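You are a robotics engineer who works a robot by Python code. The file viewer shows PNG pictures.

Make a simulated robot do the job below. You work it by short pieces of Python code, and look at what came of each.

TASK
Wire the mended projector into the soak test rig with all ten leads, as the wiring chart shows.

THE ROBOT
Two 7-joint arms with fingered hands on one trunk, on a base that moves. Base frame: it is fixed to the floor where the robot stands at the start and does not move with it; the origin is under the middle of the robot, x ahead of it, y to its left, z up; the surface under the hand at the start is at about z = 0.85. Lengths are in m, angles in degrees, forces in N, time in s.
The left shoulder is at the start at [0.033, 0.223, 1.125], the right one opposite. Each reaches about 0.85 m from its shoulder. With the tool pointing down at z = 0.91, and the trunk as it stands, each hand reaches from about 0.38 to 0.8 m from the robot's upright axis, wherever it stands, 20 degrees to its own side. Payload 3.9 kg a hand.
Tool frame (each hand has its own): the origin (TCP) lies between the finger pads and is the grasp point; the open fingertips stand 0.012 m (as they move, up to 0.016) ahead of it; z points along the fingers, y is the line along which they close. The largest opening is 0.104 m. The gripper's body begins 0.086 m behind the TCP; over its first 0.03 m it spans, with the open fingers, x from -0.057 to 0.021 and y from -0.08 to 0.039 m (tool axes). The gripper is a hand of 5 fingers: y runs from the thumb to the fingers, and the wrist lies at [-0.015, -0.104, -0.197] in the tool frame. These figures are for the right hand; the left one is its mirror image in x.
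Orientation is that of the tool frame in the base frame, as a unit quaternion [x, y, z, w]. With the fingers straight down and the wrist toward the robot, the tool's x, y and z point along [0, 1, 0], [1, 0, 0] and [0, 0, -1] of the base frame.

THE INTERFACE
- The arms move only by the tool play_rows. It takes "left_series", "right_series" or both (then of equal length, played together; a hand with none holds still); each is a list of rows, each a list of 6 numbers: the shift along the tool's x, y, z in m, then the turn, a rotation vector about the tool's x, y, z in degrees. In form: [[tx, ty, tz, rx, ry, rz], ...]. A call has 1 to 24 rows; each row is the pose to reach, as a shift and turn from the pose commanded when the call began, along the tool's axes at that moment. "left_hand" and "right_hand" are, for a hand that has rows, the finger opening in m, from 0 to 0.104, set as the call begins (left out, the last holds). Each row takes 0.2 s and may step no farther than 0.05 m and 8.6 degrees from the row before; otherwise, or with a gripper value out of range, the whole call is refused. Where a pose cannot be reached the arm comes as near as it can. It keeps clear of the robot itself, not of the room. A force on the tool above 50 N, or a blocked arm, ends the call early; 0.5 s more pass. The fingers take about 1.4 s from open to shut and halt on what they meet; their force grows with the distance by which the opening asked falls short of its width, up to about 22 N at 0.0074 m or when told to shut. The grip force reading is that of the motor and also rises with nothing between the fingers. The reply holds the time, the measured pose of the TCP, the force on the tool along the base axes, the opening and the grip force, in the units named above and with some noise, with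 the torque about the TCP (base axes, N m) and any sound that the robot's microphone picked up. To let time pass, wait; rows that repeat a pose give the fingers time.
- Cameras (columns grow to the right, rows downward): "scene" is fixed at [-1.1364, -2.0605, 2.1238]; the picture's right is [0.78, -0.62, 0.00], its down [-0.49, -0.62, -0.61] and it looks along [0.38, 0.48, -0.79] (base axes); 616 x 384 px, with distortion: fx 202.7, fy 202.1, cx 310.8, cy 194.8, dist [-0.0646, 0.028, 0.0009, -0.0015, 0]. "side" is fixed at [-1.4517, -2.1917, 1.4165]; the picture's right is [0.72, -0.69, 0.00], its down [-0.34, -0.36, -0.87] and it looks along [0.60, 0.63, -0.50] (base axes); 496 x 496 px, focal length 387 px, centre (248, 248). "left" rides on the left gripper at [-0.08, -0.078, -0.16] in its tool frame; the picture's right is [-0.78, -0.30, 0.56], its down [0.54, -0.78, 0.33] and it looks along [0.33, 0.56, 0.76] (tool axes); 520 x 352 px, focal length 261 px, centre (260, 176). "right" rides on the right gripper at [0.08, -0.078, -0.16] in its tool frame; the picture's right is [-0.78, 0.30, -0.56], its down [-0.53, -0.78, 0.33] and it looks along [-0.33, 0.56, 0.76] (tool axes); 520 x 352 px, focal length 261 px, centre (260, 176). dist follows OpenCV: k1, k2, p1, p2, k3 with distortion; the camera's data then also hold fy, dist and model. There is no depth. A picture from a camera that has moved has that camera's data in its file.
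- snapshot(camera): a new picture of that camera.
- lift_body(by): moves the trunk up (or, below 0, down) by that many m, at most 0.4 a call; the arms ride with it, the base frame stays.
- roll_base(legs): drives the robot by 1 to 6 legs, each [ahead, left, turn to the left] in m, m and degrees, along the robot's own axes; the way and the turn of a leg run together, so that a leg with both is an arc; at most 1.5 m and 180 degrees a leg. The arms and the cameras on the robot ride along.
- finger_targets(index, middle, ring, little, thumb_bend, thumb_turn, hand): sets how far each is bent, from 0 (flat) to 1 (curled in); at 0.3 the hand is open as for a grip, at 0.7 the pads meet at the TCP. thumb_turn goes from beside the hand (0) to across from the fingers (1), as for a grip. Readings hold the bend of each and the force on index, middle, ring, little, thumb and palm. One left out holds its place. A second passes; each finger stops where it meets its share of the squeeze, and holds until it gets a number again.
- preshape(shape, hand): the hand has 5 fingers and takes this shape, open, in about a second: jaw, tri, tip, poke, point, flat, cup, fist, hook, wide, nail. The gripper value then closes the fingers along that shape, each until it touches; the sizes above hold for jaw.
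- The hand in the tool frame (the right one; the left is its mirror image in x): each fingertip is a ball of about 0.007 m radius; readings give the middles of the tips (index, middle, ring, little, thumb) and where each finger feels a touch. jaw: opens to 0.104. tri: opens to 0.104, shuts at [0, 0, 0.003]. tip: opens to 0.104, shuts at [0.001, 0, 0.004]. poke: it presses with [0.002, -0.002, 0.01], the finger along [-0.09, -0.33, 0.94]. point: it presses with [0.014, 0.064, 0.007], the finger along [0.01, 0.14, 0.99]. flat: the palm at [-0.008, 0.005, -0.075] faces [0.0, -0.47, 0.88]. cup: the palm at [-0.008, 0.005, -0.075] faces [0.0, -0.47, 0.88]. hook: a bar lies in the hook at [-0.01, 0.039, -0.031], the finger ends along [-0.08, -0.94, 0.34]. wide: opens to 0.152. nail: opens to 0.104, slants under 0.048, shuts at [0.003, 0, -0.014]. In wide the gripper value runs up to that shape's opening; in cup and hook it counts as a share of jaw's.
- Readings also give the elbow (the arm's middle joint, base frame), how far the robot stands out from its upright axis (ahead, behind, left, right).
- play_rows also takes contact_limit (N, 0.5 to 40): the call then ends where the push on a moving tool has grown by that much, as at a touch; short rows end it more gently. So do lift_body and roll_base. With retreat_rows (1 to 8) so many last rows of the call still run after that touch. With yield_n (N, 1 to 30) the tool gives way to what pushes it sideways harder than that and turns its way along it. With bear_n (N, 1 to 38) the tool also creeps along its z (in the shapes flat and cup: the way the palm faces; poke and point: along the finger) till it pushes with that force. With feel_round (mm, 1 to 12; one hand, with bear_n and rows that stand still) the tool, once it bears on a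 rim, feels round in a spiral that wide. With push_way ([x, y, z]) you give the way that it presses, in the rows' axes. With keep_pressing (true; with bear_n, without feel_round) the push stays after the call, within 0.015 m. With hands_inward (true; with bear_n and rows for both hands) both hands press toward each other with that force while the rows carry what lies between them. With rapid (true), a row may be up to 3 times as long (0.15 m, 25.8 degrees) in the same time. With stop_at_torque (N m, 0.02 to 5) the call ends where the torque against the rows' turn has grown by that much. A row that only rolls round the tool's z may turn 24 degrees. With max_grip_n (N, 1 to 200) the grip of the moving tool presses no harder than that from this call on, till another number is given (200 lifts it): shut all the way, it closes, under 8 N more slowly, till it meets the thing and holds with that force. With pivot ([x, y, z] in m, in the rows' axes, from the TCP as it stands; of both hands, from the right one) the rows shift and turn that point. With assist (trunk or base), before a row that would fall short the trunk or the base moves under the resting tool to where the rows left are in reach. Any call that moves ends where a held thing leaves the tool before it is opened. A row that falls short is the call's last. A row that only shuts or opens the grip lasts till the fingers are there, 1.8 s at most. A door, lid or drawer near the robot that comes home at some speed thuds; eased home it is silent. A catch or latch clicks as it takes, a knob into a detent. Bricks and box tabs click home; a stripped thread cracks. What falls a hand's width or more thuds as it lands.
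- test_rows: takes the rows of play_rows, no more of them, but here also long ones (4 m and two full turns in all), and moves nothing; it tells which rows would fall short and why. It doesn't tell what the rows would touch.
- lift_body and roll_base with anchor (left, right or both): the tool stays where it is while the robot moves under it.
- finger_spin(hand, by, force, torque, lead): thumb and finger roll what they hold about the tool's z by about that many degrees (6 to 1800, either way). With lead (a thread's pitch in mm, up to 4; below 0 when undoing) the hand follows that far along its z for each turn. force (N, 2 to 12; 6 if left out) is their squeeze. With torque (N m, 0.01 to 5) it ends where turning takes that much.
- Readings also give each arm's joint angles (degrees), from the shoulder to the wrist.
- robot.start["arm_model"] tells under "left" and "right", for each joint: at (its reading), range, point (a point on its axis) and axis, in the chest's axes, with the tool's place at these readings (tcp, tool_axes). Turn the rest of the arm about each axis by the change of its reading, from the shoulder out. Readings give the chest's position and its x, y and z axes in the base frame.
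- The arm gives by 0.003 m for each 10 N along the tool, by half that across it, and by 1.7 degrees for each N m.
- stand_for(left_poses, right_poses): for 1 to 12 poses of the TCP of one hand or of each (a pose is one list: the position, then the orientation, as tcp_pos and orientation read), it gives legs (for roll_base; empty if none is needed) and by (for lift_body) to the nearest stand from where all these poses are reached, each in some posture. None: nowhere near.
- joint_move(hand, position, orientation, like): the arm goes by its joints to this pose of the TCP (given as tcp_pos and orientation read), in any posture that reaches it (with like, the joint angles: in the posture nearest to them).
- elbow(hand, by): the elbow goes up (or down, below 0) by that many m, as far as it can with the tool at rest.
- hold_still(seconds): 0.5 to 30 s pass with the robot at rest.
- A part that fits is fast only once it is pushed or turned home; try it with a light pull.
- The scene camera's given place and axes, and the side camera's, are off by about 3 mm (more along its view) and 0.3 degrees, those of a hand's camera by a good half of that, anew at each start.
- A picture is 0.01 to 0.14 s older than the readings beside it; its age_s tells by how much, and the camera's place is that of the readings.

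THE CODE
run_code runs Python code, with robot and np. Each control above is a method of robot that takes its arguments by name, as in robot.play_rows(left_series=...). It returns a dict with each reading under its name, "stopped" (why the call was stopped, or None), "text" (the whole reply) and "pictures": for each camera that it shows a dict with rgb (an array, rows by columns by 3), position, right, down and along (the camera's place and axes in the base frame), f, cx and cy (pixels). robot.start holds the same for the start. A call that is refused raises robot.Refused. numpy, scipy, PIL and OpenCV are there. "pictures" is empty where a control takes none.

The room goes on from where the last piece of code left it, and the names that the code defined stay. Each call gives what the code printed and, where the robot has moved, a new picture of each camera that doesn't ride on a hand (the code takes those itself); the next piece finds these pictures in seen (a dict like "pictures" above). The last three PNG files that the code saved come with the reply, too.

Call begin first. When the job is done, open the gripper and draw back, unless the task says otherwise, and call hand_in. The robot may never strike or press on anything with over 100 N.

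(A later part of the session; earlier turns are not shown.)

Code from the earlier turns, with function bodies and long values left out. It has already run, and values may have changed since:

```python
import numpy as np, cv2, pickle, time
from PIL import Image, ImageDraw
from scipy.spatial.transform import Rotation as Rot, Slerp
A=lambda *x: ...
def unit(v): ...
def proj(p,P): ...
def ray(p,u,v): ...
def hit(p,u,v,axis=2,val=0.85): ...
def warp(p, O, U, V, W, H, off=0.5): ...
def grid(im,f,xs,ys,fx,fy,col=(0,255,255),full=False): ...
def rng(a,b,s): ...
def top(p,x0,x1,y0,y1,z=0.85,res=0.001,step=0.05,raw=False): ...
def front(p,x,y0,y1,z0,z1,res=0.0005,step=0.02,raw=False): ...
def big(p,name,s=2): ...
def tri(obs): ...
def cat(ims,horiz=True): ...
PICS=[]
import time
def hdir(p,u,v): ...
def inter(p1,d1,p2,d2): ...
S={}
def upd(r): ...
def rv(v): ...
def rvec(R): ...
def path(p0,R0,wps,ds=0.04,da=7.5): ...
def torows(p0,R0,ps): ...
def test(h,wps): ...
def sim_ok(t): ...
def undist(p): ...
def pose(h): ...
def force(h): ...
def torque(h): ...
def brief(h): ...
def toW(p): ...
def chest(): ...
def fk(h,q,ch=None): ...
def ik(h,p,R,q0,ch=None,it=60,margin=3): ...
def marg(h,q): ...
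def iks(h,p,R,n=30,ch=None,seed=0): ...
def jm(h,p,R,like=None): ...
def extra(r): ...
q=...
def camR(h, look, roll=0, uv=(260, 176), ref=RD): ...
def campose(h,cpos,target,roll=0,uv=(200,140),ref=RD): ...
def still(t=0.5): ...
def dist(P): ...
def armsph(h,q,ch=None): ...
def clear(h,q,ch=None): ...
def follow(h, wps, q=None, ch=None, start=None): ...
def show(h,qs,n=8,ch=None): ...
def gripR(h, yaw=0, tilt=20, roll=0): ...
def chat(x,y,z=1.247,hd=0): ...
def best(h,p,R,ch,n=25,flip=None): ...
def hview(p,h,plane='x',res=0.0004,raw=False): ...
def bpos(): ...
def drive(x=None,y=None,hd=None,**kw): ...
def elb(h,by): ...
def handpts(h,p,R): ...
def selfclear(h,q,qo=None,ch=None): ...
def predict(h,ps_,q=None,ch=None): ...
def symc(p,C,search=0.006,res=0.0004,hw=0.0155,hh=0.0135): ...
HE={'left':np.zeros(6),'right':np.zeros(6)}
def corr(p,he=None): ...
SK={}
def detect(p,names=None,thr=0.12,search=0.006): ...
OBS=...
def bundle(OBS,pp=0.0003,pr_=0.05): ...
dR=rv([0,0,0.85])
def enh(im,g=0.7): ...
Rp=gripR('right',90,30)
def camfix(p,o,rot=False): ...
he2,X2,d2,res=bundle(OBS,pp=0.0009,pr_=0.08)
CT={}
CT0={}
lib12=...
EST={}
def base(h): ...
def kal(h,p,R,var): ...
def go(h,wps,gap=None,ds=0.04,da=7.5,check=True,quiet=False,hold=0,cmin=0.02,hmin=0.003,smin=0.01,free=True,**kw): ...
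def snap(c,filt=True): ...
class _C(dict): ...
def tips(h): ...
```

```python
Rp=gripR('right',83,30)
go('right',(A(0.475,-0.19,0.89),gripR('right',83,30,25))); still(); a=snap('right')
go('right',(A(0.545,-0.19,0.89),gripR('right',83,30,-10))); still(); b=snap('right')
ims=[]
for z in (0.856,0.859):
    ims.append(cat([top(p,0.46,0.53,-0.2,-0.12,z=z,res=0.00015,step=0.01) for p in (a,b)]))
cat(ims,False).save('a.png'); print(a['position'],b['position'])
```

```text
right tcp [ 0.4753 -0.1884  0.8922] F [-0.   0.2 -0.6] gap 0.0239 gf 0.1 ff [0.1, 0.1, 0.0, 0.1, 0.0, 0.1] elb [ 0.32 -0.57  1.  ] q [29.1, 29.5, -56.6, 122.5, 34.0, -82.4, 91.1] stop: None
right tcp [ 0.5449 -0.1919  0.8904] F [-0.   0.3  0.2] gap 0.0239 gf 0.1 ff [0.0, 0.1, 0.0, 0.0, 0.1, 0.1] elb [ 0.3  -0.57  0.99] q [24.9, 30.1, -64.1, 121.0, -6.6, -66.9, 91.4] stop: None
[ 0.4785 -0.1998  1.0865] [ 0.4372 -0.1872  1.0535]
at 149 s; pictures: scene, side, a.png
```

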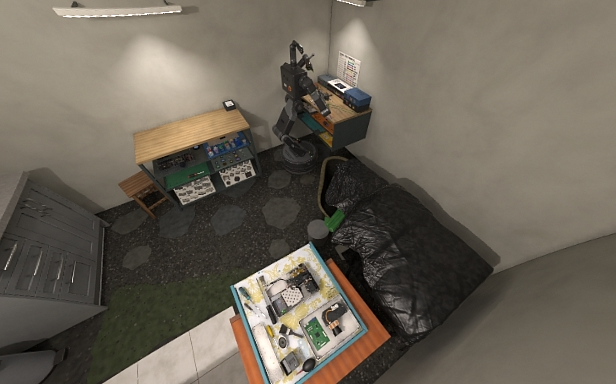

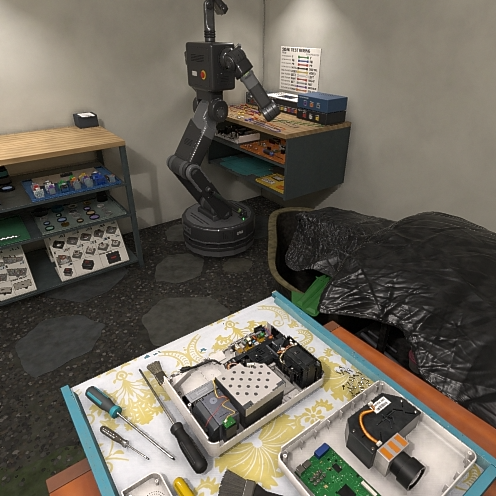

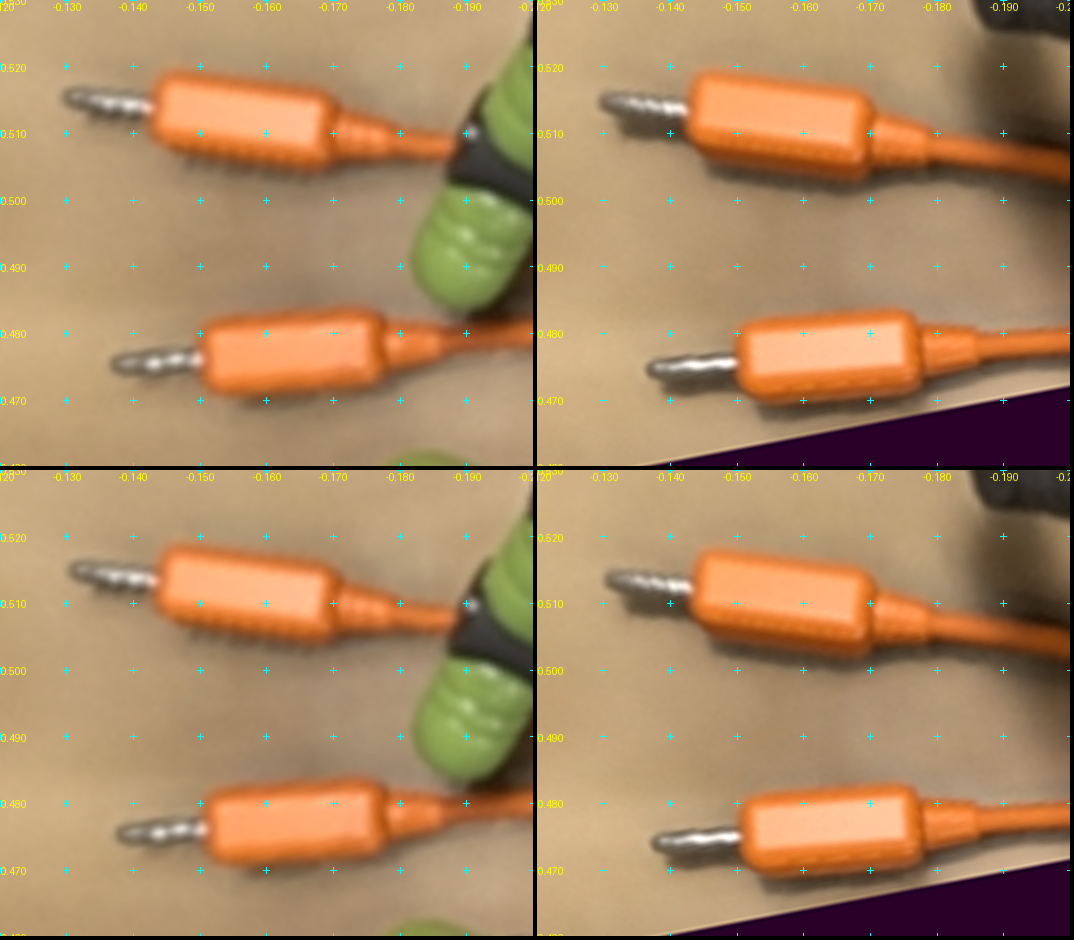

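```python
lib13=r'''
def hd(yaw): return A(np.cos(np.radians(yaw)),np.sin(np.radians(yaw)),0)
PINCH=A(0,0,0.0033)
def crop(p,P,half=40,s=5):
    u,v=proj(p,P)[0]; M=np.array([[1/s,0,u-half-0.5+0.5/s],[0,1/s,v-half-0.5+0.5/s]])
    return Image.fromarray(cv2.warpAffine(p['rgb'],M,(2*half*s,2*half*s),flags=cv2.INTER_CUBIC|cv2.WARP_INVERSE_MAP))
def grip(h,n=None,gap=0.0,hold=2):
    kw={} if n is None else dict(max_grip_n=n)
    return go(h,(None,None),gap=gap,check=False,hold=hold,**kw)
'''
open('lib13.py','w').write(lib13); exec(lib13)
h='right'; yaw=82.9; Rp=gripR(h,yaw,30)
F=A(0.5138,-0.143,0)
G=F-hd(yaw)*0.018-Rp@PINCH; G[2]=0.8625
go(h,(G+A(0,0,0.025),Rp),gap=0.021); go(h,(G+A(0,0,0.006),Rp)); still(); c0=snap(h)
r=go(h,(G-A(0,0,0.004),Rp),ds=0.001,contact_limit=2.5,check=False); still(); c1=snap(h)
print(tips(h)[[0,4]])
cat([crop(c,G) for c in (c0,c1)]).save('a.png')
```

```text
right tcp [ 0.5124 -0.1632  0.8879] F [-0.2 -0.7  0.7] gap 0.0215 gf 0.2 ff [0.0, 0.0, 0.1, 0.1, 0.0, 0.0] elb [ 0.31 -0.54  0.98] q [25.5, 25.2, -64.6, 122.3, 0.8, -75.6, 91.7] stop: None
right tcp [ 0.5102 -0.1615  0.8684] F [0.4 0.2 0.4] gap 0.0207 gf 0.1 ff [0.1, 0.0, 0.1, 0.0, 0.0, 0.0] elb [ 0.3  -0.54  0.97] q [23.9, 25.4, -64.9, 119.7, -0.4, -72.1, 92.0] stop: None
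  >> stopped in row 9 (right hand): the force on the tool changed by as much as was asked; the commanded pose now lies on the row's line, as far along as the tool got
right tcp [ 0.5114 -0.1626  0.8622] F [-0.   0.9 -0.9] gap 0.0209 gf 0.0 ff [0.1, 0.1, 0.0, 0.0, 0.1, 0.0] elb [ 0.29 -0.54  0.97] q [23.4, 25.4, -65.0, 118.9, -1.0, -71.2, 92.1] stop: stopped in row 9 (right hand): the force on the tool changed by as much as was asked; the commanded pose now lies on the row's line, as far along as the tool got
[[ 0.5292 -0.1633  0.8588]
 [ 0.492  -0.1584  0.8596]]
at 154 s; pictures: scene, side, a.png
```

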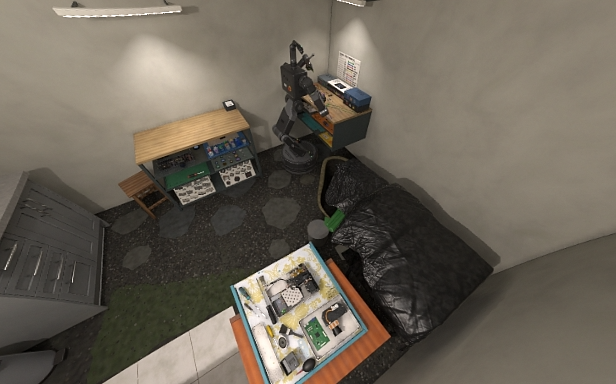

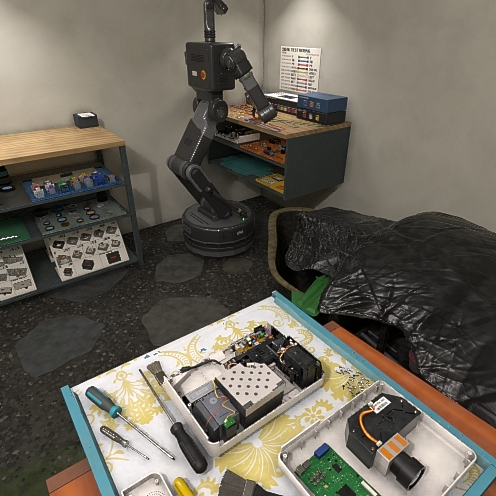

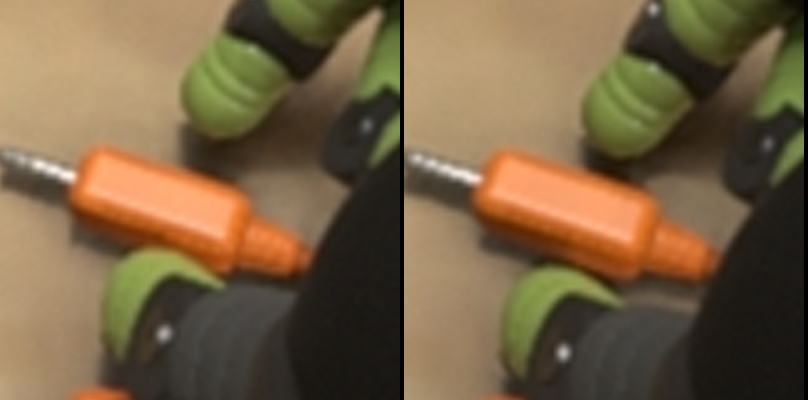

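```python
go(h,(base(h)[0]-A(0,0,0.0007),Rp),check=False,free=False); still(); brief(h)
grip(h,6); still(); c0=snap(h); print(S['right_fingertips'])
grip(h,22); still(); c1=snap(h); print(S['right_fingertips'])
go(h,(G+A(0,0,0.035),Rp),ds=0.008); still(); c2=snap(h); print(S['right_fingertips'])
cat([crop(c,c['T'][0],45,5) for c in (c0,c1,c2)]).save('a.png')
```

```text
right tcp [ 0.5114 -0.1624  0.862 ] F [-1.2 -0.1  3.2] gap 0.0211 gf 0.2 ff [0.9, 0.1, 0.0, 0.0, 2.6, 0.1] elb [ 0.29 -0.54  0.97] q [23.3, 25.4, -65.0, 118.9, -1.1, -71.0, 92.1] stop: None
right tcp [ 0.5115 -0.1629  0.8625] F [0.  0.  4.5] gap 0.0183 gf 0.0 ff [0.0, 0.0, 0.1, 0.0, 4.3, 0.0] elb [ 0.29 -0.54  0.97] q [23.3, 25.4, -65.0, 118.9, -0.9, -71.0, 92.1] stop: None
right tcp [ 0.5101 -0.1613  0.862 ] F [-2.2  0.2  3.9] gap 0.0057 gf 6.4 ff [6.0, 0.0, 0.1, 0.0, 9.6, 0.0] elb [ 0.29 -0.54  0.97] q [23.2, 25.3, -65.2, 118.9, -1.6, -71.1, 92.1] stop: None
[[0.0022, 0.01, 0.0038], [-0.0078, -0.0034, -0.059], [-0.0246, -0.0051, -0.0647], [-0.0371, -0.006, -0.0699], [0.0021, -0.0122, 0.0027]]
right tcp [ 0.5105 -0.1611  0.8617] F [-0.4  1.1  2.4] gap 0.0045 gf 22.4 ff [21.6, 0.0, 0.0, 0.0, 23.6, 0.0] elb [ 0.29 -0.54  0.97] q [23.2, 25.3, -65.2, 118.9, -1.7, -71.0, 92.1] stop: None
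[[0.0008, 0.0101, 0.0044], [-0.0076, -0.0013, -0.0578], [-0.0253, -0.0041, -0.065], [-0.0371, -0.0057, -0.0712], [0.0022, -0.01, 0.0038]]
right tcp [ 0.5116 -0.1614  0.8974] F [-0.2 -0.4  0. ] gap 0.0059 gf 9.7 ff [10.8, 0.0, 0.0, 0.0, 10.7, 0.0] elb [ 0.31 -0.54  0.97] q [25.3, 24.5, -63.3, 123.2, 1.3, -77.0, 90.3] stop: None
[[0.0007, 0.0122, 0.0038], [-0.0075, -0.0021, -0.0582], [-0.0253, -0.0041, -0.065], [-0.0364, -0.0058, -0.071], [0.0011, -0.0111, 0.0024]]
at 161 s; pictures: scene, side, a.png
```

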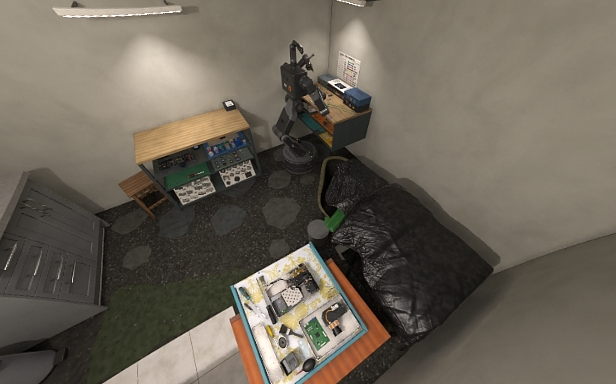

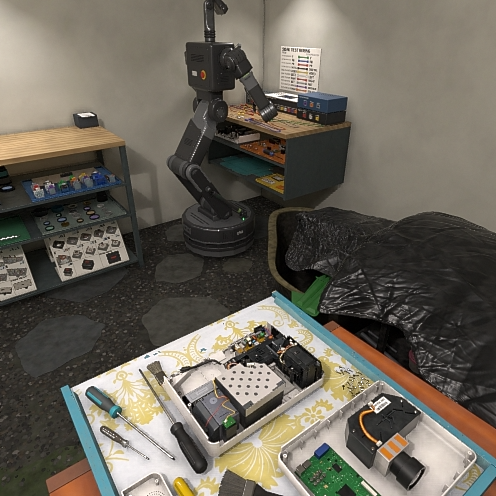

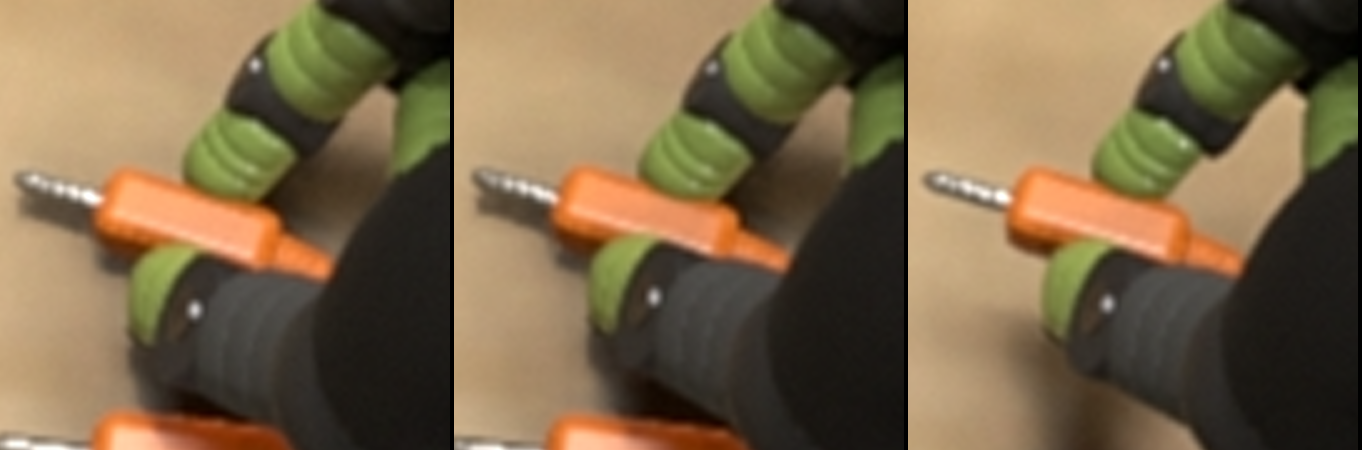

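```python
lib14=r'''
def viewplan(h,target,dirn,dist_=0.2,n=120,jit=15,seed=0,top=3,cmin=0.035,smin=0.03,near=0.002):
    # dirn: from target toward the camera
    g=np.random.default_rng(seed); p0,R0=base(h); q0=A(S[h+'_joint angles']); C=[]
    for i in range(n):
        d=rv(g.normal(0,jit/1.5,3))@unit(dirn); D=dist_*g.uniform(0.85,1.25)
        uv=[(g.uniform(70,190),g.uniform(60,280)),(g.uniform(150,400),g.uniform(45,85))][g.random()<0.35]
        P,R=campose(h,A(target)+d*D,target,roll=g.uniform(-90,90),uv=uv,ref=R0)
        hp,r=handpts(h,P,R)
        if (dist(hp)-r).min()<0.025: continue
        q,e=ik(h,P,R,q0,it=30)
        if e>1e-3 or marg(h,q)<5 or clear(h,q)<cmin or selfclear(h,q)<smin: continue
        ang=np.degrees(np.arccos(np.clip(d@unit(dirn),-1,1)))
        C.append((ang/20+D/0.05+near*np.abs(q-q0).sum()-min(marg(h,q),25)/25,P,R,q,ang,D,uv))
    C.sort(key=lambda c:c[0]); out=[]
    for c in C[:12]:
        q,cm,hm,sm,em=predict(h,path(p0,R0,[(c[1],c[2])]))
        if cm>cmin-0.01 and hm>0.02 and sm>smin-0.01 and em<2e-3:
            out.append(c); print('view',c[1],'ang %.0f D %.2f'%c[4:6],np.round(c[6]),q.round(0),'clear %.3f %.3f %.3f'%(cm,hm,sm))
            if len(out)>=top: break
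    if not out: print('no view',len(C))
    return out
'''
open('lib14.py','w').write(lib14); exec(lib14)
go(h,(A(0.6,-0.2,0.98),gripR(h,60,30))); grip(h,22); still(); print(S['right_fingertips'])
t=time.time(); vs=viewplan('left',base(h)[0],(-0.3,1,0.15),0.17,n=300); print(time.time()-t)
```

```text
right tcp [ 0.5986 -0.1998  0.9793] F [ 0.8 -1.  -0.2] gap 0.0059 gf 9.9 ff [10.5, 0.0, 0.1, 0.0, 10.4, 0.0] elb [ 0.36 -0.49  1.  ] q [35.7, 16.4, -53.1, 119.6, 2.2, -98.5, 97.2] stop: None
right tcp [ 0.6004 -0.2     0.9796] F [-0.1  0.7 -0.8] gap 0.0058 gf 10.3 ff [9.9, 0.0, 0.0, 0.0, 9.9, 0.1] elb [ 0.36 -0.49  1.  ] q [35.7, 16.4, -53.2, 119.6, 2.1, -98.5, 97.2] stop: None
[[0.0014, 0.0101, 0.0044], [-0.0075, -0.0021, -0.0582], [-0.0253, -0.0041, -0.065], [-0.0364, -0.0058, -0.071], [0.0023, -0.0106, 0.0032]]
view [ 0.4963 -0.2329  0.9736] ang 5 D 0.16 [108. 143.] [ -2.  -3.  -6. 110.  68. -86. 110.] clear 0.034 0.053 0.029
view [ 0.4971 -0.2397  0.9677] ang 2 D 0.15 [186.  75.] [ -2.  -8.  -2. 100.  77. -81.  63.] clear 0.040 0.032 0.037
view [ 0.6828 -0.1689  0.9393] ang 12 D 0.15 [103. 240.] [ 32.  33. -57.  86.  31.   8.  65.] clear 0.039 0.052 0.068
2.0391550064086914
at 164 s; pictures: scene, side
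```

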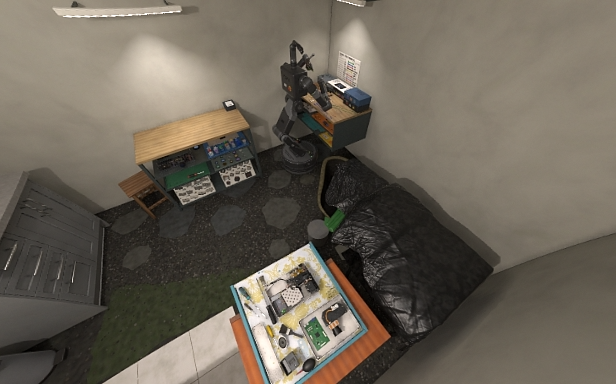

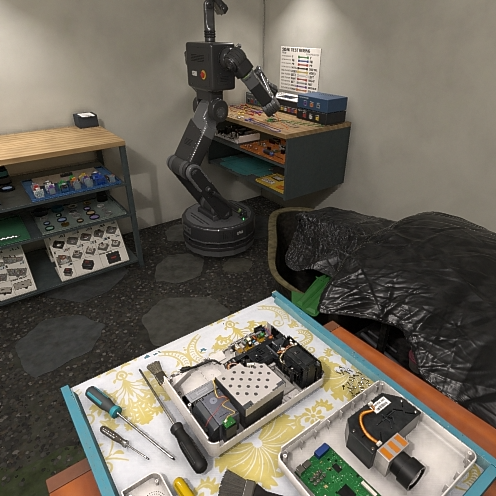

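```python
go(h,(A(0.62,-0.22,1.04),gripR(h,30,30)))
vs=viewplan('left',base(h)[0],(-0.15,1,0.0),0.17,n=500,cmin=0.05,smin=0.045)
go('left',(vs[0][1],vs[0][2])); still(); a=snap('left'); b=snap('right')
cat([crop(a,b['T'][0],55,5),crop(b,b['T'][0],55,5)]).save('a.png'); big(a,'b.png',1)
```

```text
right tcp [ 0.6204 -0.2189  1.0396] F [ 0.2 -0.2  0.5] gap 0.005 gf 9.5 ff [10.3, 0.0, 0.0, 0.0, 10.3, 0.0] elb [ 0.49 -0.49  1.26] q [92.8, 15.6, -101.1, 111.9, 49.7, -105.3, 165.9] stop: None
view [ 0.5206 -0.2212  0.9468] ang 3 D 0.15 [85. 67.] [ 12.   3. -10.  94.  74. -86.  54.] clear 0.042 0.029 0.095
view [ 0.5853 -0.244   0.9585] ang 7 D 0.15 [122. 228.] [  9.  -2. -12. 102.  52. -72.  85.] clear 0.048 0.044 0.050
view [ 0.5658 -0.2302  0.958 ] ang 8 D 0.15 [132. 147.] [ 15.   2. -10.  89.  75. -78.  49.] clear 0.043 0.038 0.070
left tcp [ 0.5199 -0.2206  0.9485] F [ 0.2 -0.2  0.3] gap 0.005 gf 0.0 ff [0.0, 0.0, 0.1, 0.0, 0.0, 0.1] elb [0.25 0.09 0.94] q [14.3, 12.6, -19.7, 94.5, 82.1, -76.4, 56.7] stop: None
at 172 s; pictures: scene, side, a.png, b.png
```

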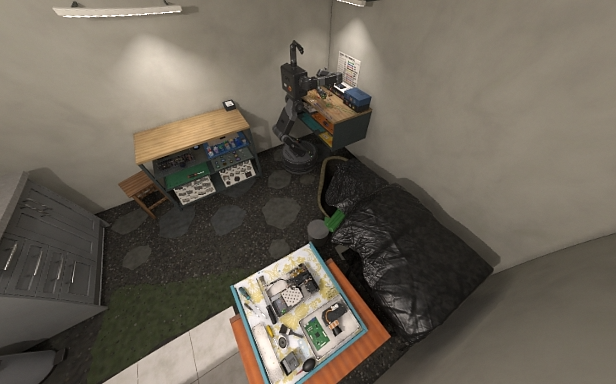

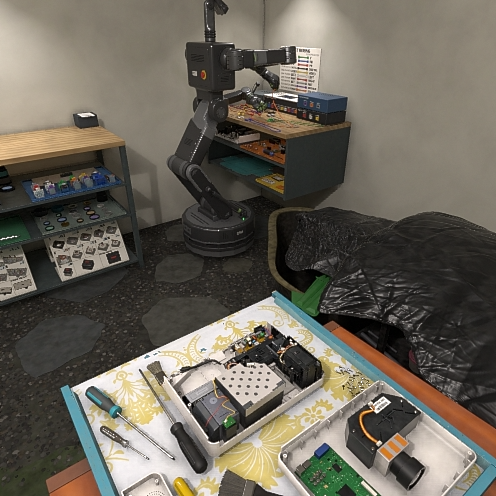

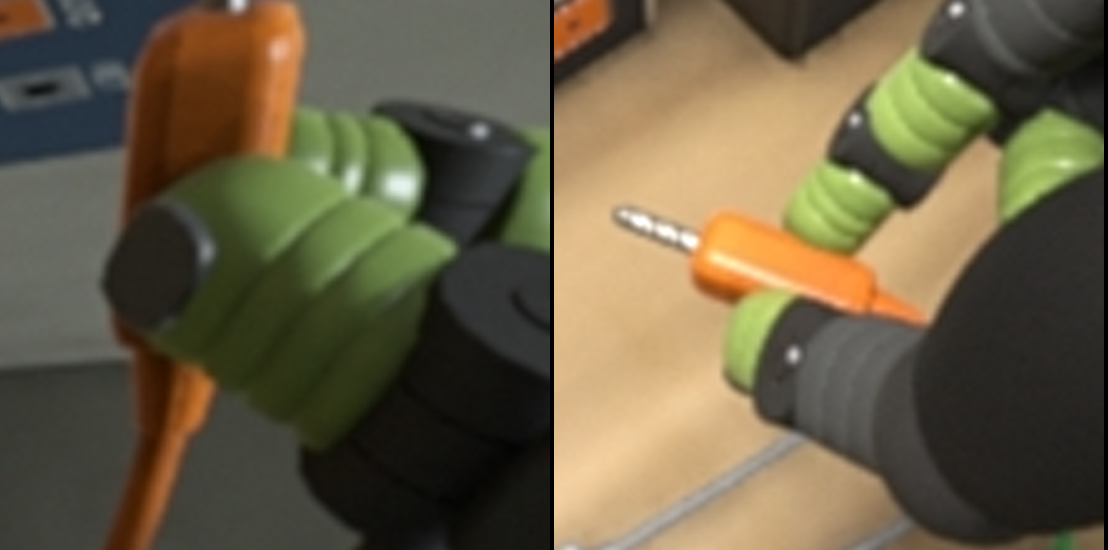

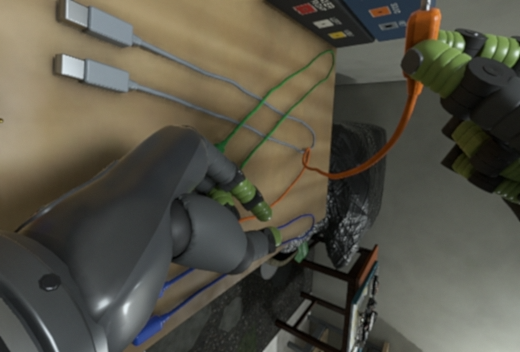

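```python
lib15=r'''
TILT={'left':30,'right':30}
def gframe(h,T=None):
    P,R=T or base(h); return P,R@gripR(h,0,TILT[h]).T
def gview(p,G,kind,res=0.000125,off=0.0,x0=-0.02,x1=0.045,w=0.018):
    P,R=G
    if kind=='top': O=P+R@A(x0,w,-0.0035+off); V=-R[:,1]*res
    else: O=P+R@A(x0,off,w); V=-R[:,2]*res
    im=warp(p,O,R[:,0]*res,V,int((x1-x0)/res),int(2*w/res))
    return grid(im,'%d',rng(x0*1000,x1*1000,5),rng(-w*1000,w*1000,5),lambda a:(a/1000-x0)/res,lambda b:(w-b/1000)/res)
'''
open('lib15.py','w').write(lib15); exec(lib15)
go(h,(A(0.595,-0.235,1.02),gripR(h,15,30))); still(); a=snap('left'); b=snap('right'); Gf=gframe(h,b['T'])
print(Gf[1].T@(a['position']-Gf[0]),Gf[1].T@(b['position']-Gf[0]))
cat([gview(b,Gf,'top'),gview(a,Gf,'side')]).save('a.png')
```

```text
NOT MOVED: right hand would fall short: row 3 (row 3: joint 6, 7 at its end (1 is at the shoulder); short by 0.014 m and 5.0 degrees; another posture of the arm reaches the last pose; with assist the robot looks for a place from which the rows are in reach)
Traceback (most recent call last):
  File "code37", line 14, in <module>
    go(h,(A(0.595,-0.235,1.02),gripR(h,15,30))); still(); a=snap('left'); b=snap('right'); Gf=gframe(h,b['T'])
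    ~~^^^^^^^^^^^^^^^^^^^^^^^^^^^^^^^^^^^^^^^^^
RuntimeError: unreachable
at 172 s; pictures: scene, side
```

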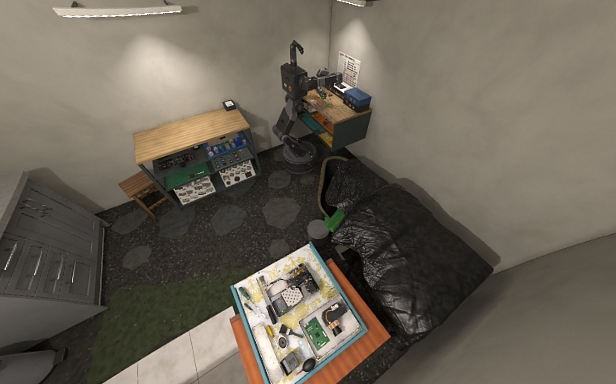

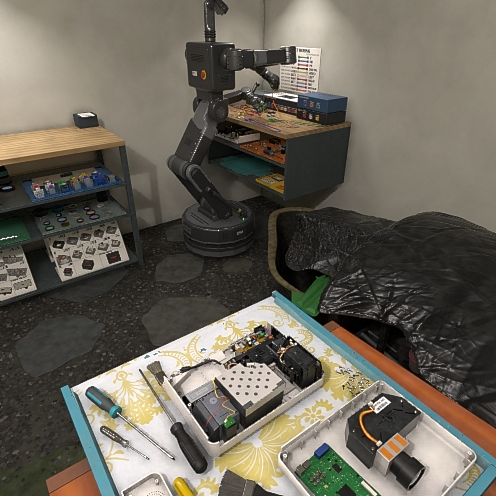

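```python
go(h,(A(0.595,-0.245,1.02),gripR(h,35,30))); still(); a=snap('left'); b=snap('right'); Gf=gframe(h,b['T'])
print(Gf[1].T@(a['position']-Gf[0]),Gf[1].T@(b['position']-Gf[0]))
cat([gview(b,Gf,'top'),gview(a,Gf,'side')]).save('a.png')
```

```text
right tcp [ 0.5949 -0.2461  1.0215] F [-0.4 -0.3  0.5] gap 0.0046 gf 10.4 ff [10.2, 0.0, 0.0, 0.1, 10.4, 0.0] elb [ 0.48 -0.52  1.26] q [92.6, 21.4, -104.7, 121.3, 46.0, -103.0, 166.7] stop: None
[0.0984 0.1429 0.0272] [-0.0096  0.0785  0.1792]
at 173 s; pictures: scene, side, a.png
```

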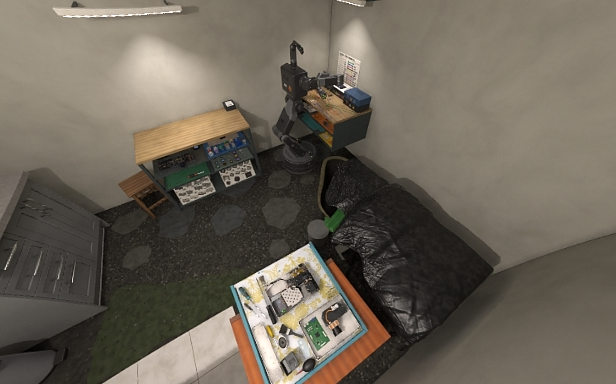

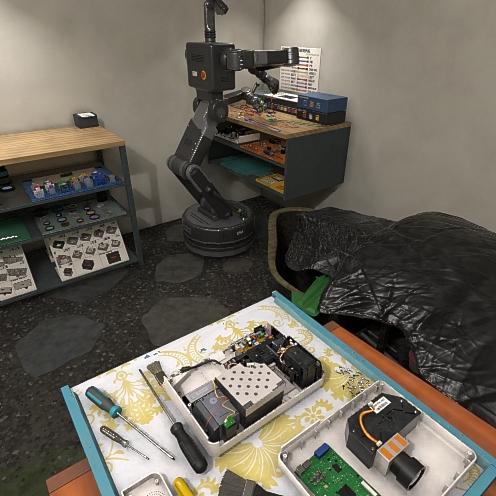

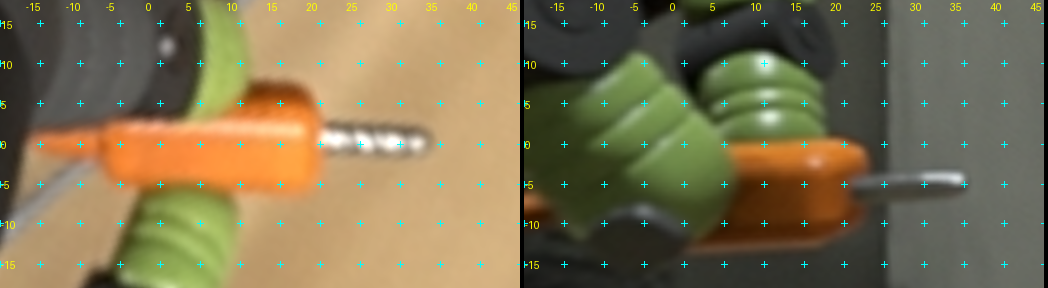

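```python
go('left',[(A(0.54,-0.05,1.0),None),(A(0.62,0.12,1.05),gripR('left',-30,35,0))])
q=toW(seen['side']); res=0.0015
im=warp(q,A(-0.3,-0.2,1.5),A(res,0,0),A(0,0,-res),600,1000)
grid(im,'%.1f',rng(-0.3,0.6,0.1),rng(0,1.5,0.1),lambda x:(x+0.3)/res,lambda z:(1.5-z)/res).save('a.png')
print(bpos())
```

```text
NOT MOVED: clearance arm 0.016 hand 0.041 self 0.082 [ 25.  48. -17. 128.  20. -96. 102.]
Traceback (most recent call last):
  File "code39", line 2, in <module>
    go('left',[(A(0.54,-0.05,1.0),None),(A(0.62,0.12,1.05),gripR('left',-30,35,0))])
    ~~^^^^^^^^^^^^^^^^^^^^^^^^^^^^^^^^^^^^^^^^^^^^^^^^^^^^^^^^^^^^^^^^^^^^^^^^^^^^^^
RuntimeError: clearance
at 173 s; pictures: none, as the robot has not moved
```

```python
lib16=r'''
def chshift(dx,dy):
    c,C=chest(); return c+A(dx,dy,0),C
def park(h,lo,hi,shift=(0,0),n=60,via=None,seed=0,move=True,yaws=(10,70),tilts=(20,60),rolls=(-30,20)):
    g=np.random.default_rng(seed); p0,R0=base(h); s=1 if h=='right' else -1; C=[]
    for i in range(n):
        P=g.uniform(lo,hi); R=gripR(h,s*g.uniform(*yaws),g.uniform(*tilts),g.uniform(*rolls))
        w=(via or [])+[(P,R)]; w=[(a,R0 if b is None else b) for a,b in w]
        q,cm,hm,sm,em=predict(h,path(p0,R0,w,0.06,12))
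        if em>1e-3: continue
        ch=chshift(*shift); hp,r=handpts(h,P+A(*shift,0),R)
        sc=min(cm+0.02,hm+0.02,sm+0.01,clear(h,q,ch),(dist(hp)-r).min(),0.09)+min(marg(h,q),25)*0.001
        C.append((sc,w,q))
    C.sort(key=lambda c:-c[0])
    for c in C[:4]:
        print('park',round(c[0],3),c[1][-1][0],c[2].round(0))
        if not move: continue
        try: go(h,c[1]); return
        except RuntimeError: pass
    if move: raise RuntimeError('no park')
'''
open('lib16.py','w').write(lib16); exec(lib16)
park('left',(0.52,-0.08,0.98),(0.64,0.08,1.12),shift=(0.09,0.1),via=[(A(0.53,-0.12,0.97),None)])
q=toW(robot.snapshot(camera='side')['pictures']['side']); res=0.0015
im=warp(q,A(-0.3,-0.2,1.5),A(res,0,0),A(0,0,-res),600,1000)
grid(im,'%.1f',rng(-0.3,0.6,0.1),rng(0,1.5,0.1),lambda x:(x+0.3)/res,lambda z:(1.5-z)/res).save('a.png')
print(bpos(),S['stands out'])
```

```text
park 0.077 [ 0.6233 -0.0405  0.9998] [ -1.  14. -17. 128. -16. -54.  74.]
left tcp [ 0.6222 -0.0435  1.0006] F [-0.8  0.3 -0.8] gap 0.005 gf 0.0 ff [0.1, 0.0, 0.1, 0.0, 0.1, 0.0] elb [0.17 0.09 0.93] q [-1.4, 12.2, -16.3, 128.9, -16.4, -54.1, 71.9] stop: None
[ 0.1517 -0.2006  1.05  ] [0.493, 0.326, 0.35, 0.388]
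at 178 s; pictures: scene, side, a.png
```

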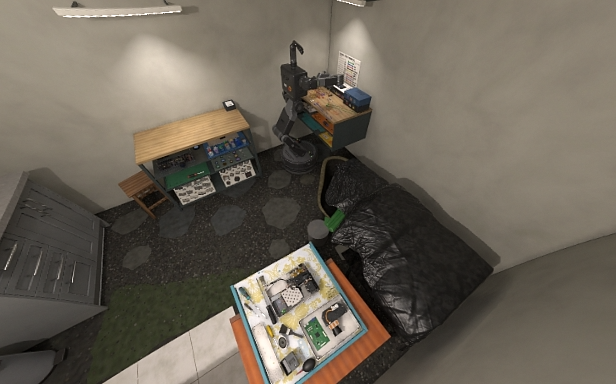

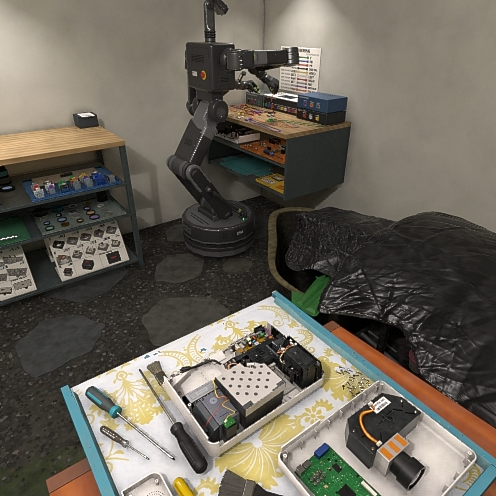

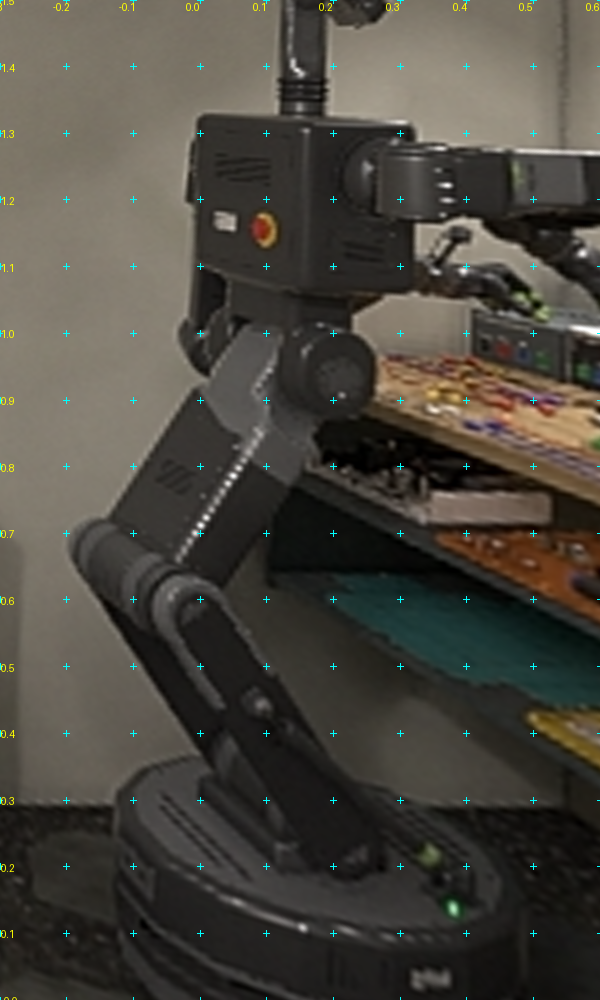

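```python
lib17=r'''
def align(d,e=A(1,0,0)):
    d=unit(d); ax=np.cross(d,e); s=np.linalg.norm(ax)
    return rv(ax/s*np.degrees(np.arctan2(s,d@e))) if s>1e-9 else np.eye(3)
HELD={}
def setheld(h,tip,yaw=0,pitch=0,roll=0):
    # tip (mm) and attitude in the grip frame
    Rg=gripR(h,0,TILT[h]); HELD[h]=(Rg.T@A(tip)/1000,Rg.T@rv([0,0,yaw])@rv([0,-pitch,0])@rv([roll,0,0]))
def plugpose(h,P,roll=0,yaw=0,pitch=0):
    s=1 if h=='right' else -1
    t,Q=HELD[h]; R=rv([0,0,yaw])@rv([0,-pitch,0])@rv([s*roll,0,0])@Q.T
    return A(P)-R@t,R
def tipnow(h,T=None):
    P,R=T or base(h); return P+R@HELD[h][0]
'''
open('lib17.py','w').write(lib17); exec(lib17)
setheld('right',(35,-0.4,-4.7),yaw=1,pitch=4)
drive(0.25,-0.1)
P,R=plugpose(h,SK['P_SOUND']-A(0.03,0,0))
print(predict(h,path(*base(h),[(P+A(-0.02,0,0.04),R),(P,R),(P+A(0.043,0,0),R)])))
go(h,[(P+A(-0.02,0,0.04),R),(P,R)]); still()
b=snap(h); big(b,'a.png')
vs=viewplan('left',SK['P_SOUND']-A(0.015,0,0),(-0.55,0.8,0.2),0.19,n=800,cmin=0.035,smin=0.03)
```

```text
base [ 0.2481 -0.0986  0.95  ] None [0.493, 0.326, 0.351, 0.389]
(array([  64.4444,   25.3124,  -89.3064,   93.625 ,   32.2412, -110.5269,  167.0646]), np.float64(0.04322448418282837), np.float64(0.010645949948886966), np.float64(0.08339324391132978), np.float64(0.028896557825718552))
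NOT MOVED: right hand would fall short: row 3, 4, 5, 6 (row 3: joint 6, 7 at its end (1 is at the shoulder); short by 0.005 m and 1.0 degrees; another posture of the arm reaches the last pose; with assist the robot looks for a place from which the rows are in reach)
Traceback (most recent call last):
  File "code41", line 22, in <module>
    go(h,[(P+A(-0.02,0,0.04),R),(P,R)]); still()
    ~~^^^^^^^^^^^^^^^^^^^^^^^^^^^^^^^^^
RuntimeError: unreachable
at 180 s; pictures: scene, side
```

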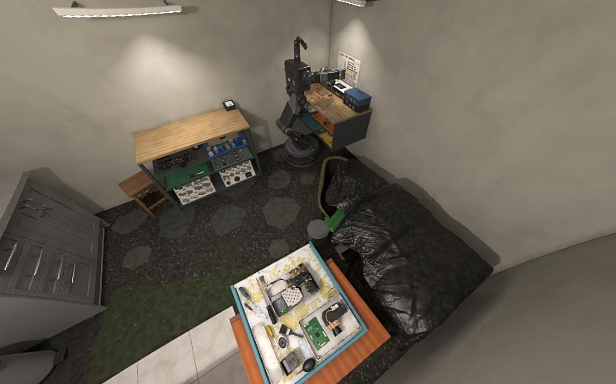

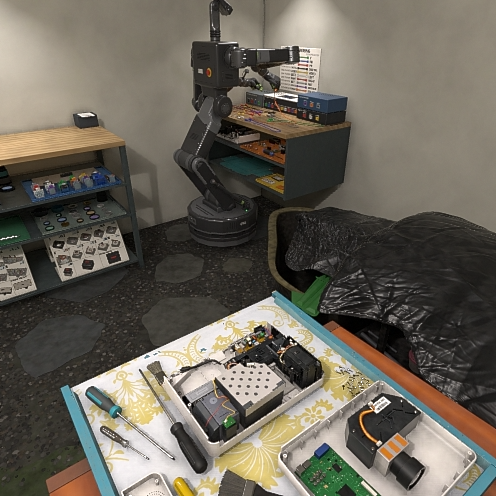

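```python
p0,R0=base(h)
for ro in (0,10,20):
    P,R=plugpose(h,SK['P_SOUND']-A(0.03,0,0),roll=ro)
    w=[(P+A(-0.01,0.02,0.02),R0),(P,R),(P+A(0.043,0,0),R)]
    print(ro,[np.round(v,3) for v in predict(h,path(p0,R0,w))]); print(test(h,path(p0,R0,w)).split('\n')[0])
    show(h,best(h,P,R,None,20,-1),2); show(h,best(h,P,R,None,20,1),1)
```

```text
0 [array([  64.444,   25.312,  -89.306,   93.625,   32.241, -110.527,  167.065]), np.float64(0.043), np.float64(0.011), np.float64(0.1), np.float64(0.007)]
every row is in reach
[  13.   -8.  -21.  103.  -49. -105.  104.] marg 10 clear 0.028 elb [ 0.36 -0.26  0.94]
[  93.   18. -129.  103.   62.  -92. -165.] marg 7 clear 0.073 elb [ 0.58 -0.4   1.25]
[  93.   18. -129.  103. -118.   92.   15.] marg 18 clear 0.073 elb [ 0.58 -0.4   1.25]
10 [array([  60.791,   30.585,  -81.939,   97.907,   33.247, -104.584,  166.068]), np.float64(0.034), np.float64(-0.002), np.float64(0.101), np.float64(0.0)]
every row is in reach
[  13.  -10.  -14.  107.  -41. -103.  102.] marg 12 clear 0.030 elb [ 0.35 -0.26  0.94]
[  92.   26. -126.  107.   58.  -85. -166.] marg 6 clear 0.061 elb [ 0.57 -0.44  1.25]
[  88.   28. -119.  107. -125.   90.   11.] marg 25 clear 0.061 elb [ 0.56 -0.45  1.22]
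20 [array([ 58.36 ,  35.788, -77.134, 101.025,  36.915, -96.654, 165.993]), np.float64(0.02), np.float64(-0.007), np.float64(0.101), np.float64(0.0)]
every row is in reach
[  12.  -11.   -7.  110.  -32. -103.  100.] marg 12 clear 0.031 elb [ 0.35 -0.25  0.94]
[  50.   38.  -71.  110.   32. -103.  167.] marg 5 clear 0.052 elb [ 0.48 -0.5   1.08]
[  88.   35. -117.  110. -127.   81.   10.] marg 30 clear 0.052 elb [ 0.54 -0.49  1.22]
at 180 s; pictures: scene, side
```

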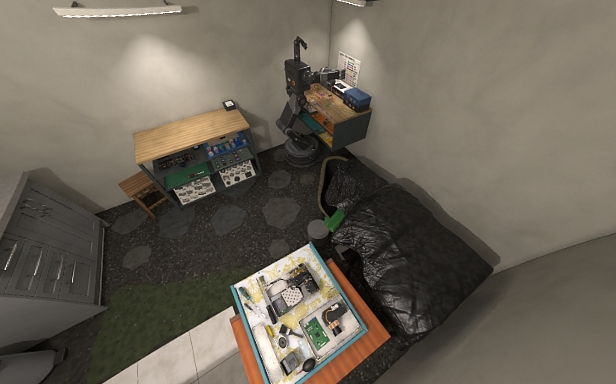

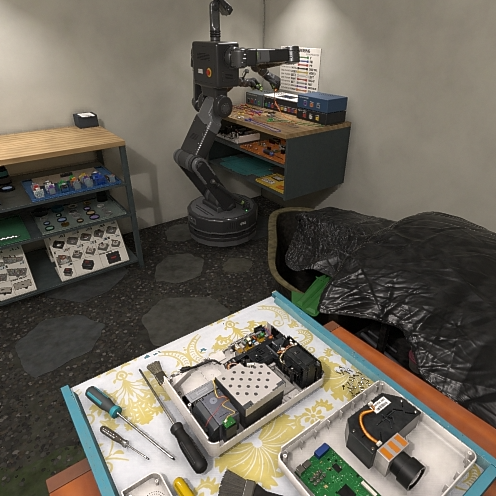

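```python
P,R=plugpose(h,SK['P_SOUND'],roll=0)
for bx in (0.17,0.21,0.25):
    for by in (-0.15,-0.1,-0.05,0.0):
        o=[]
        for fl in (-1,1):
            qs=best(h,P,R,chat(bx,by),14,fl); qs=[q for q in qs if q[2]<-55]
            o.append((round(marg(h,qs[0])),qs[0].round(0).astype(int).tolist()) if qs else None)
        print(bx,by,o)
```

```text
0.17 -0.15 [(6, [74, 10, -101, 70, 44, -99, 166]), (23, [87, 5, -124, 70, -115, 87, -5])]
0.17 -0.1 [(6, [76, 17, -104, 76, 45, -96, 166]), (24, [88, 13, -123, 76, -120, 86, -6])]
0.17 -0.05 [(8, [76, 25, -102, 80, 42, -94, 164]), (27, [86, 21, -120, 80, -125, 86, -9])]
0.17 0.0 [(18, [66, 32, -87, 83, 31, -96, 154]), (28, [86, 28, -119, 83, -129, 84, -12])]
0.21 -0.15 [(5, [68, 14, -93, 81, 36, -108, 167]), (21, [90, 7, -126, 81, -114, 89, 3])]
0.21 -0.1 [(5, [70, 22, -95, 87, 37, -105, 167]), (21, [90, 14, -126, 87, -118, 88, 2])]
0.21 -0.05 [(6, [71, 29, -97, 91, 37, -101, 166]), (21, [90, 22, -126, 91, -123, 86, 0])]
0.21 0.0 [(6, [75, 36, -103, 93, 39, -95, 166]), (24, [89, 31, -123, 93, -129, 86, -4])]
0.25 -0.15 [(3, [92, 7, -129, 91, 68, -89, -169]), (19, [92, 7, -128, 91, -113, 90, 11])]
0.25 -0.1 [(3, [64, 25, -91, 96, 33, -112, 169]), (20, [91, 16, -127, 96, -119, 90, 9])]
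0.25 -0.05 [(5, [65, 33, -91, 100, 32, -108, 167]), (19, [92, 24, -128, 100, -123, 89, 7])]
0.25 0.0 [(3, [71, 40, -100, 102, 36, -101, 169]), (21, [90, 33, -126, 102, -130, 89, 2])]
at 180 s; pictures: none, as the robot has not moved
```

```python
p0,R0=base(h); P,R=plugpose(h,SK['P_SOUND']-A(0.025,0,0),roll=0)
go(h,[(P+A(-0.01,0.02,0.02),R0),(P,R)]); still()
b=snap(h); big(b,'a.png')
vs=viewplan('left',SK['P_SOUND']-A(0.015,0,0),(-0.55,0.8,0.2),0.19,n=800,cmin=0.035,smin=0.03)
```

```text
right tcp [ 0.7151 -0.2683  0.89  ] F [ 0.4 -0.8 -0.2] gap 0.0063 gf 9.7 ff [10.2, 0.0, 0.0, 0.0, 10.3, 0.0] elb [ 0.54 -0.45  1.11] q [63.9, 27.5, -91.3, 102.1, 33.6, -114.5, 172.6] stop: None
no view 0
at 183 s; pictures: scene, side, a.png
```

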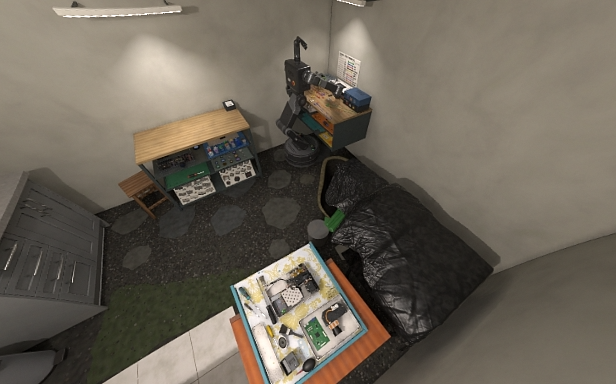

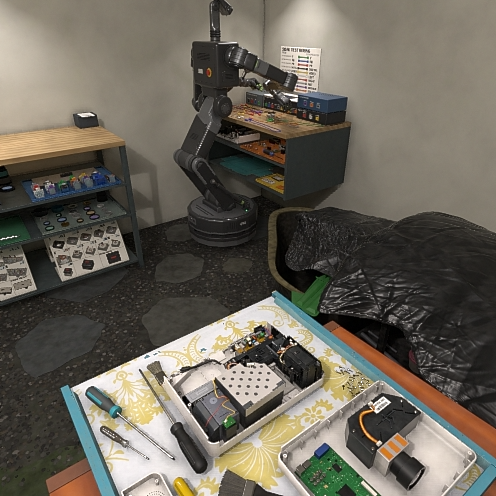

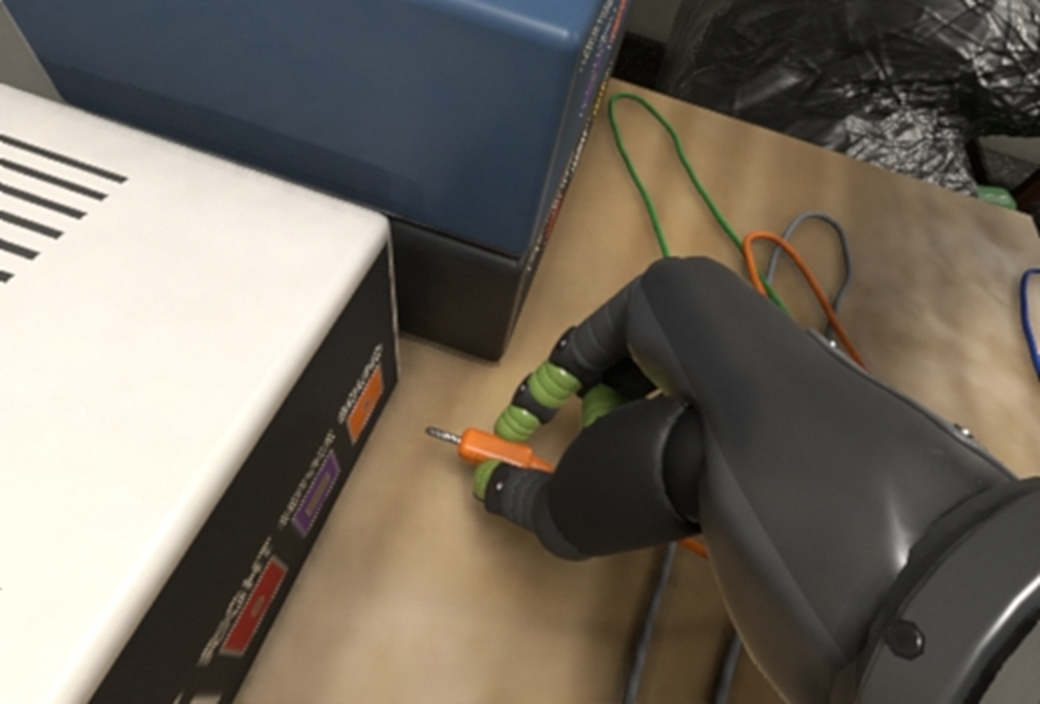

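```python
for d,D in [((-0.35,0.9,0.2),0.26),((-0.35,0.9,0.35),0.24),((-0.6,0.75,0.3),0.26),((-0.2,0.9,0.4),0.28)]:
    print(d,D); vs=viewplan('left',SK['P_SOUND']-A(0.015,0,0),d,D,n=700,cmin=0.03,smin=0.025,top=2)
o=detect(b,['P_SOUND','P_SERVICE','P_RIGHT'],thr=0.5); print({n:((r[0]-SK[n])*1000,r[1]) for n,r in o.items()})
Gf=gframe(h,b['T']); cat([gview(b,Gf,'top'),front(b,SK['P_SOUND'][0],-0.3,-0.17,0.86,0.91,res=0.0002,step=0.01)]).save('a.png')
```

```text
(-0.35, 0.9, 0.2) 0.26
no view 0
(-0.35, 0.9, 0.35) 0.24
view [ 0.741  -0.1478  0.9768] ang 19 D 0.30 [116. 248.] [ 21.  19. -42.  90. -35.  20.  57.] clear 0.041 0.066 0.030
(-0.6, 0.75, 0.3) 0.26
view [ 0.7261 -0.092   0.9093] ang 16 D 0.29 [150.  65.] [ 17.  22. -53. 107. -35. -36.  35.] clear 0.044 0.048 0.046
view [ 0.7213 -0.0702  0.9306] ang 9 D 0.32 [ 80. 128.] [ 11.  25. -43. 111. -26. -26.  50.] clear 0.031 0.051 0.065
(-0.2, 0.9, 0.4) 0.28
view [ 0.6076 -0.1433  0.9194] ang 4 D 0.30 [85. 92.] [  10.  -14.   -2.  102.   40. -108.   88.] clear 0.033 0.028 0.057
view [ 0.6459 -0.1284  0.9204] ang 20 D 0.30 [225.  48.] [ 33.  10. -30.  82.  70. -89.  41.] clear 0.041 0.030 0.066
{'P_SOUND': (array([ 0.    , -0.3489, -1.4343]), np.float64(0.14125566184520721)), 'P_SERVICE': (array([ 0.    , -0.0174, -1.3595]), np.float64(0.13935136795043945)), 'P_RIGHT': (array([ 0.    ,  0.4745, -1.0217]), np.float64(0.0969836562871933))}
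at 183 s; pictures: a.png
```

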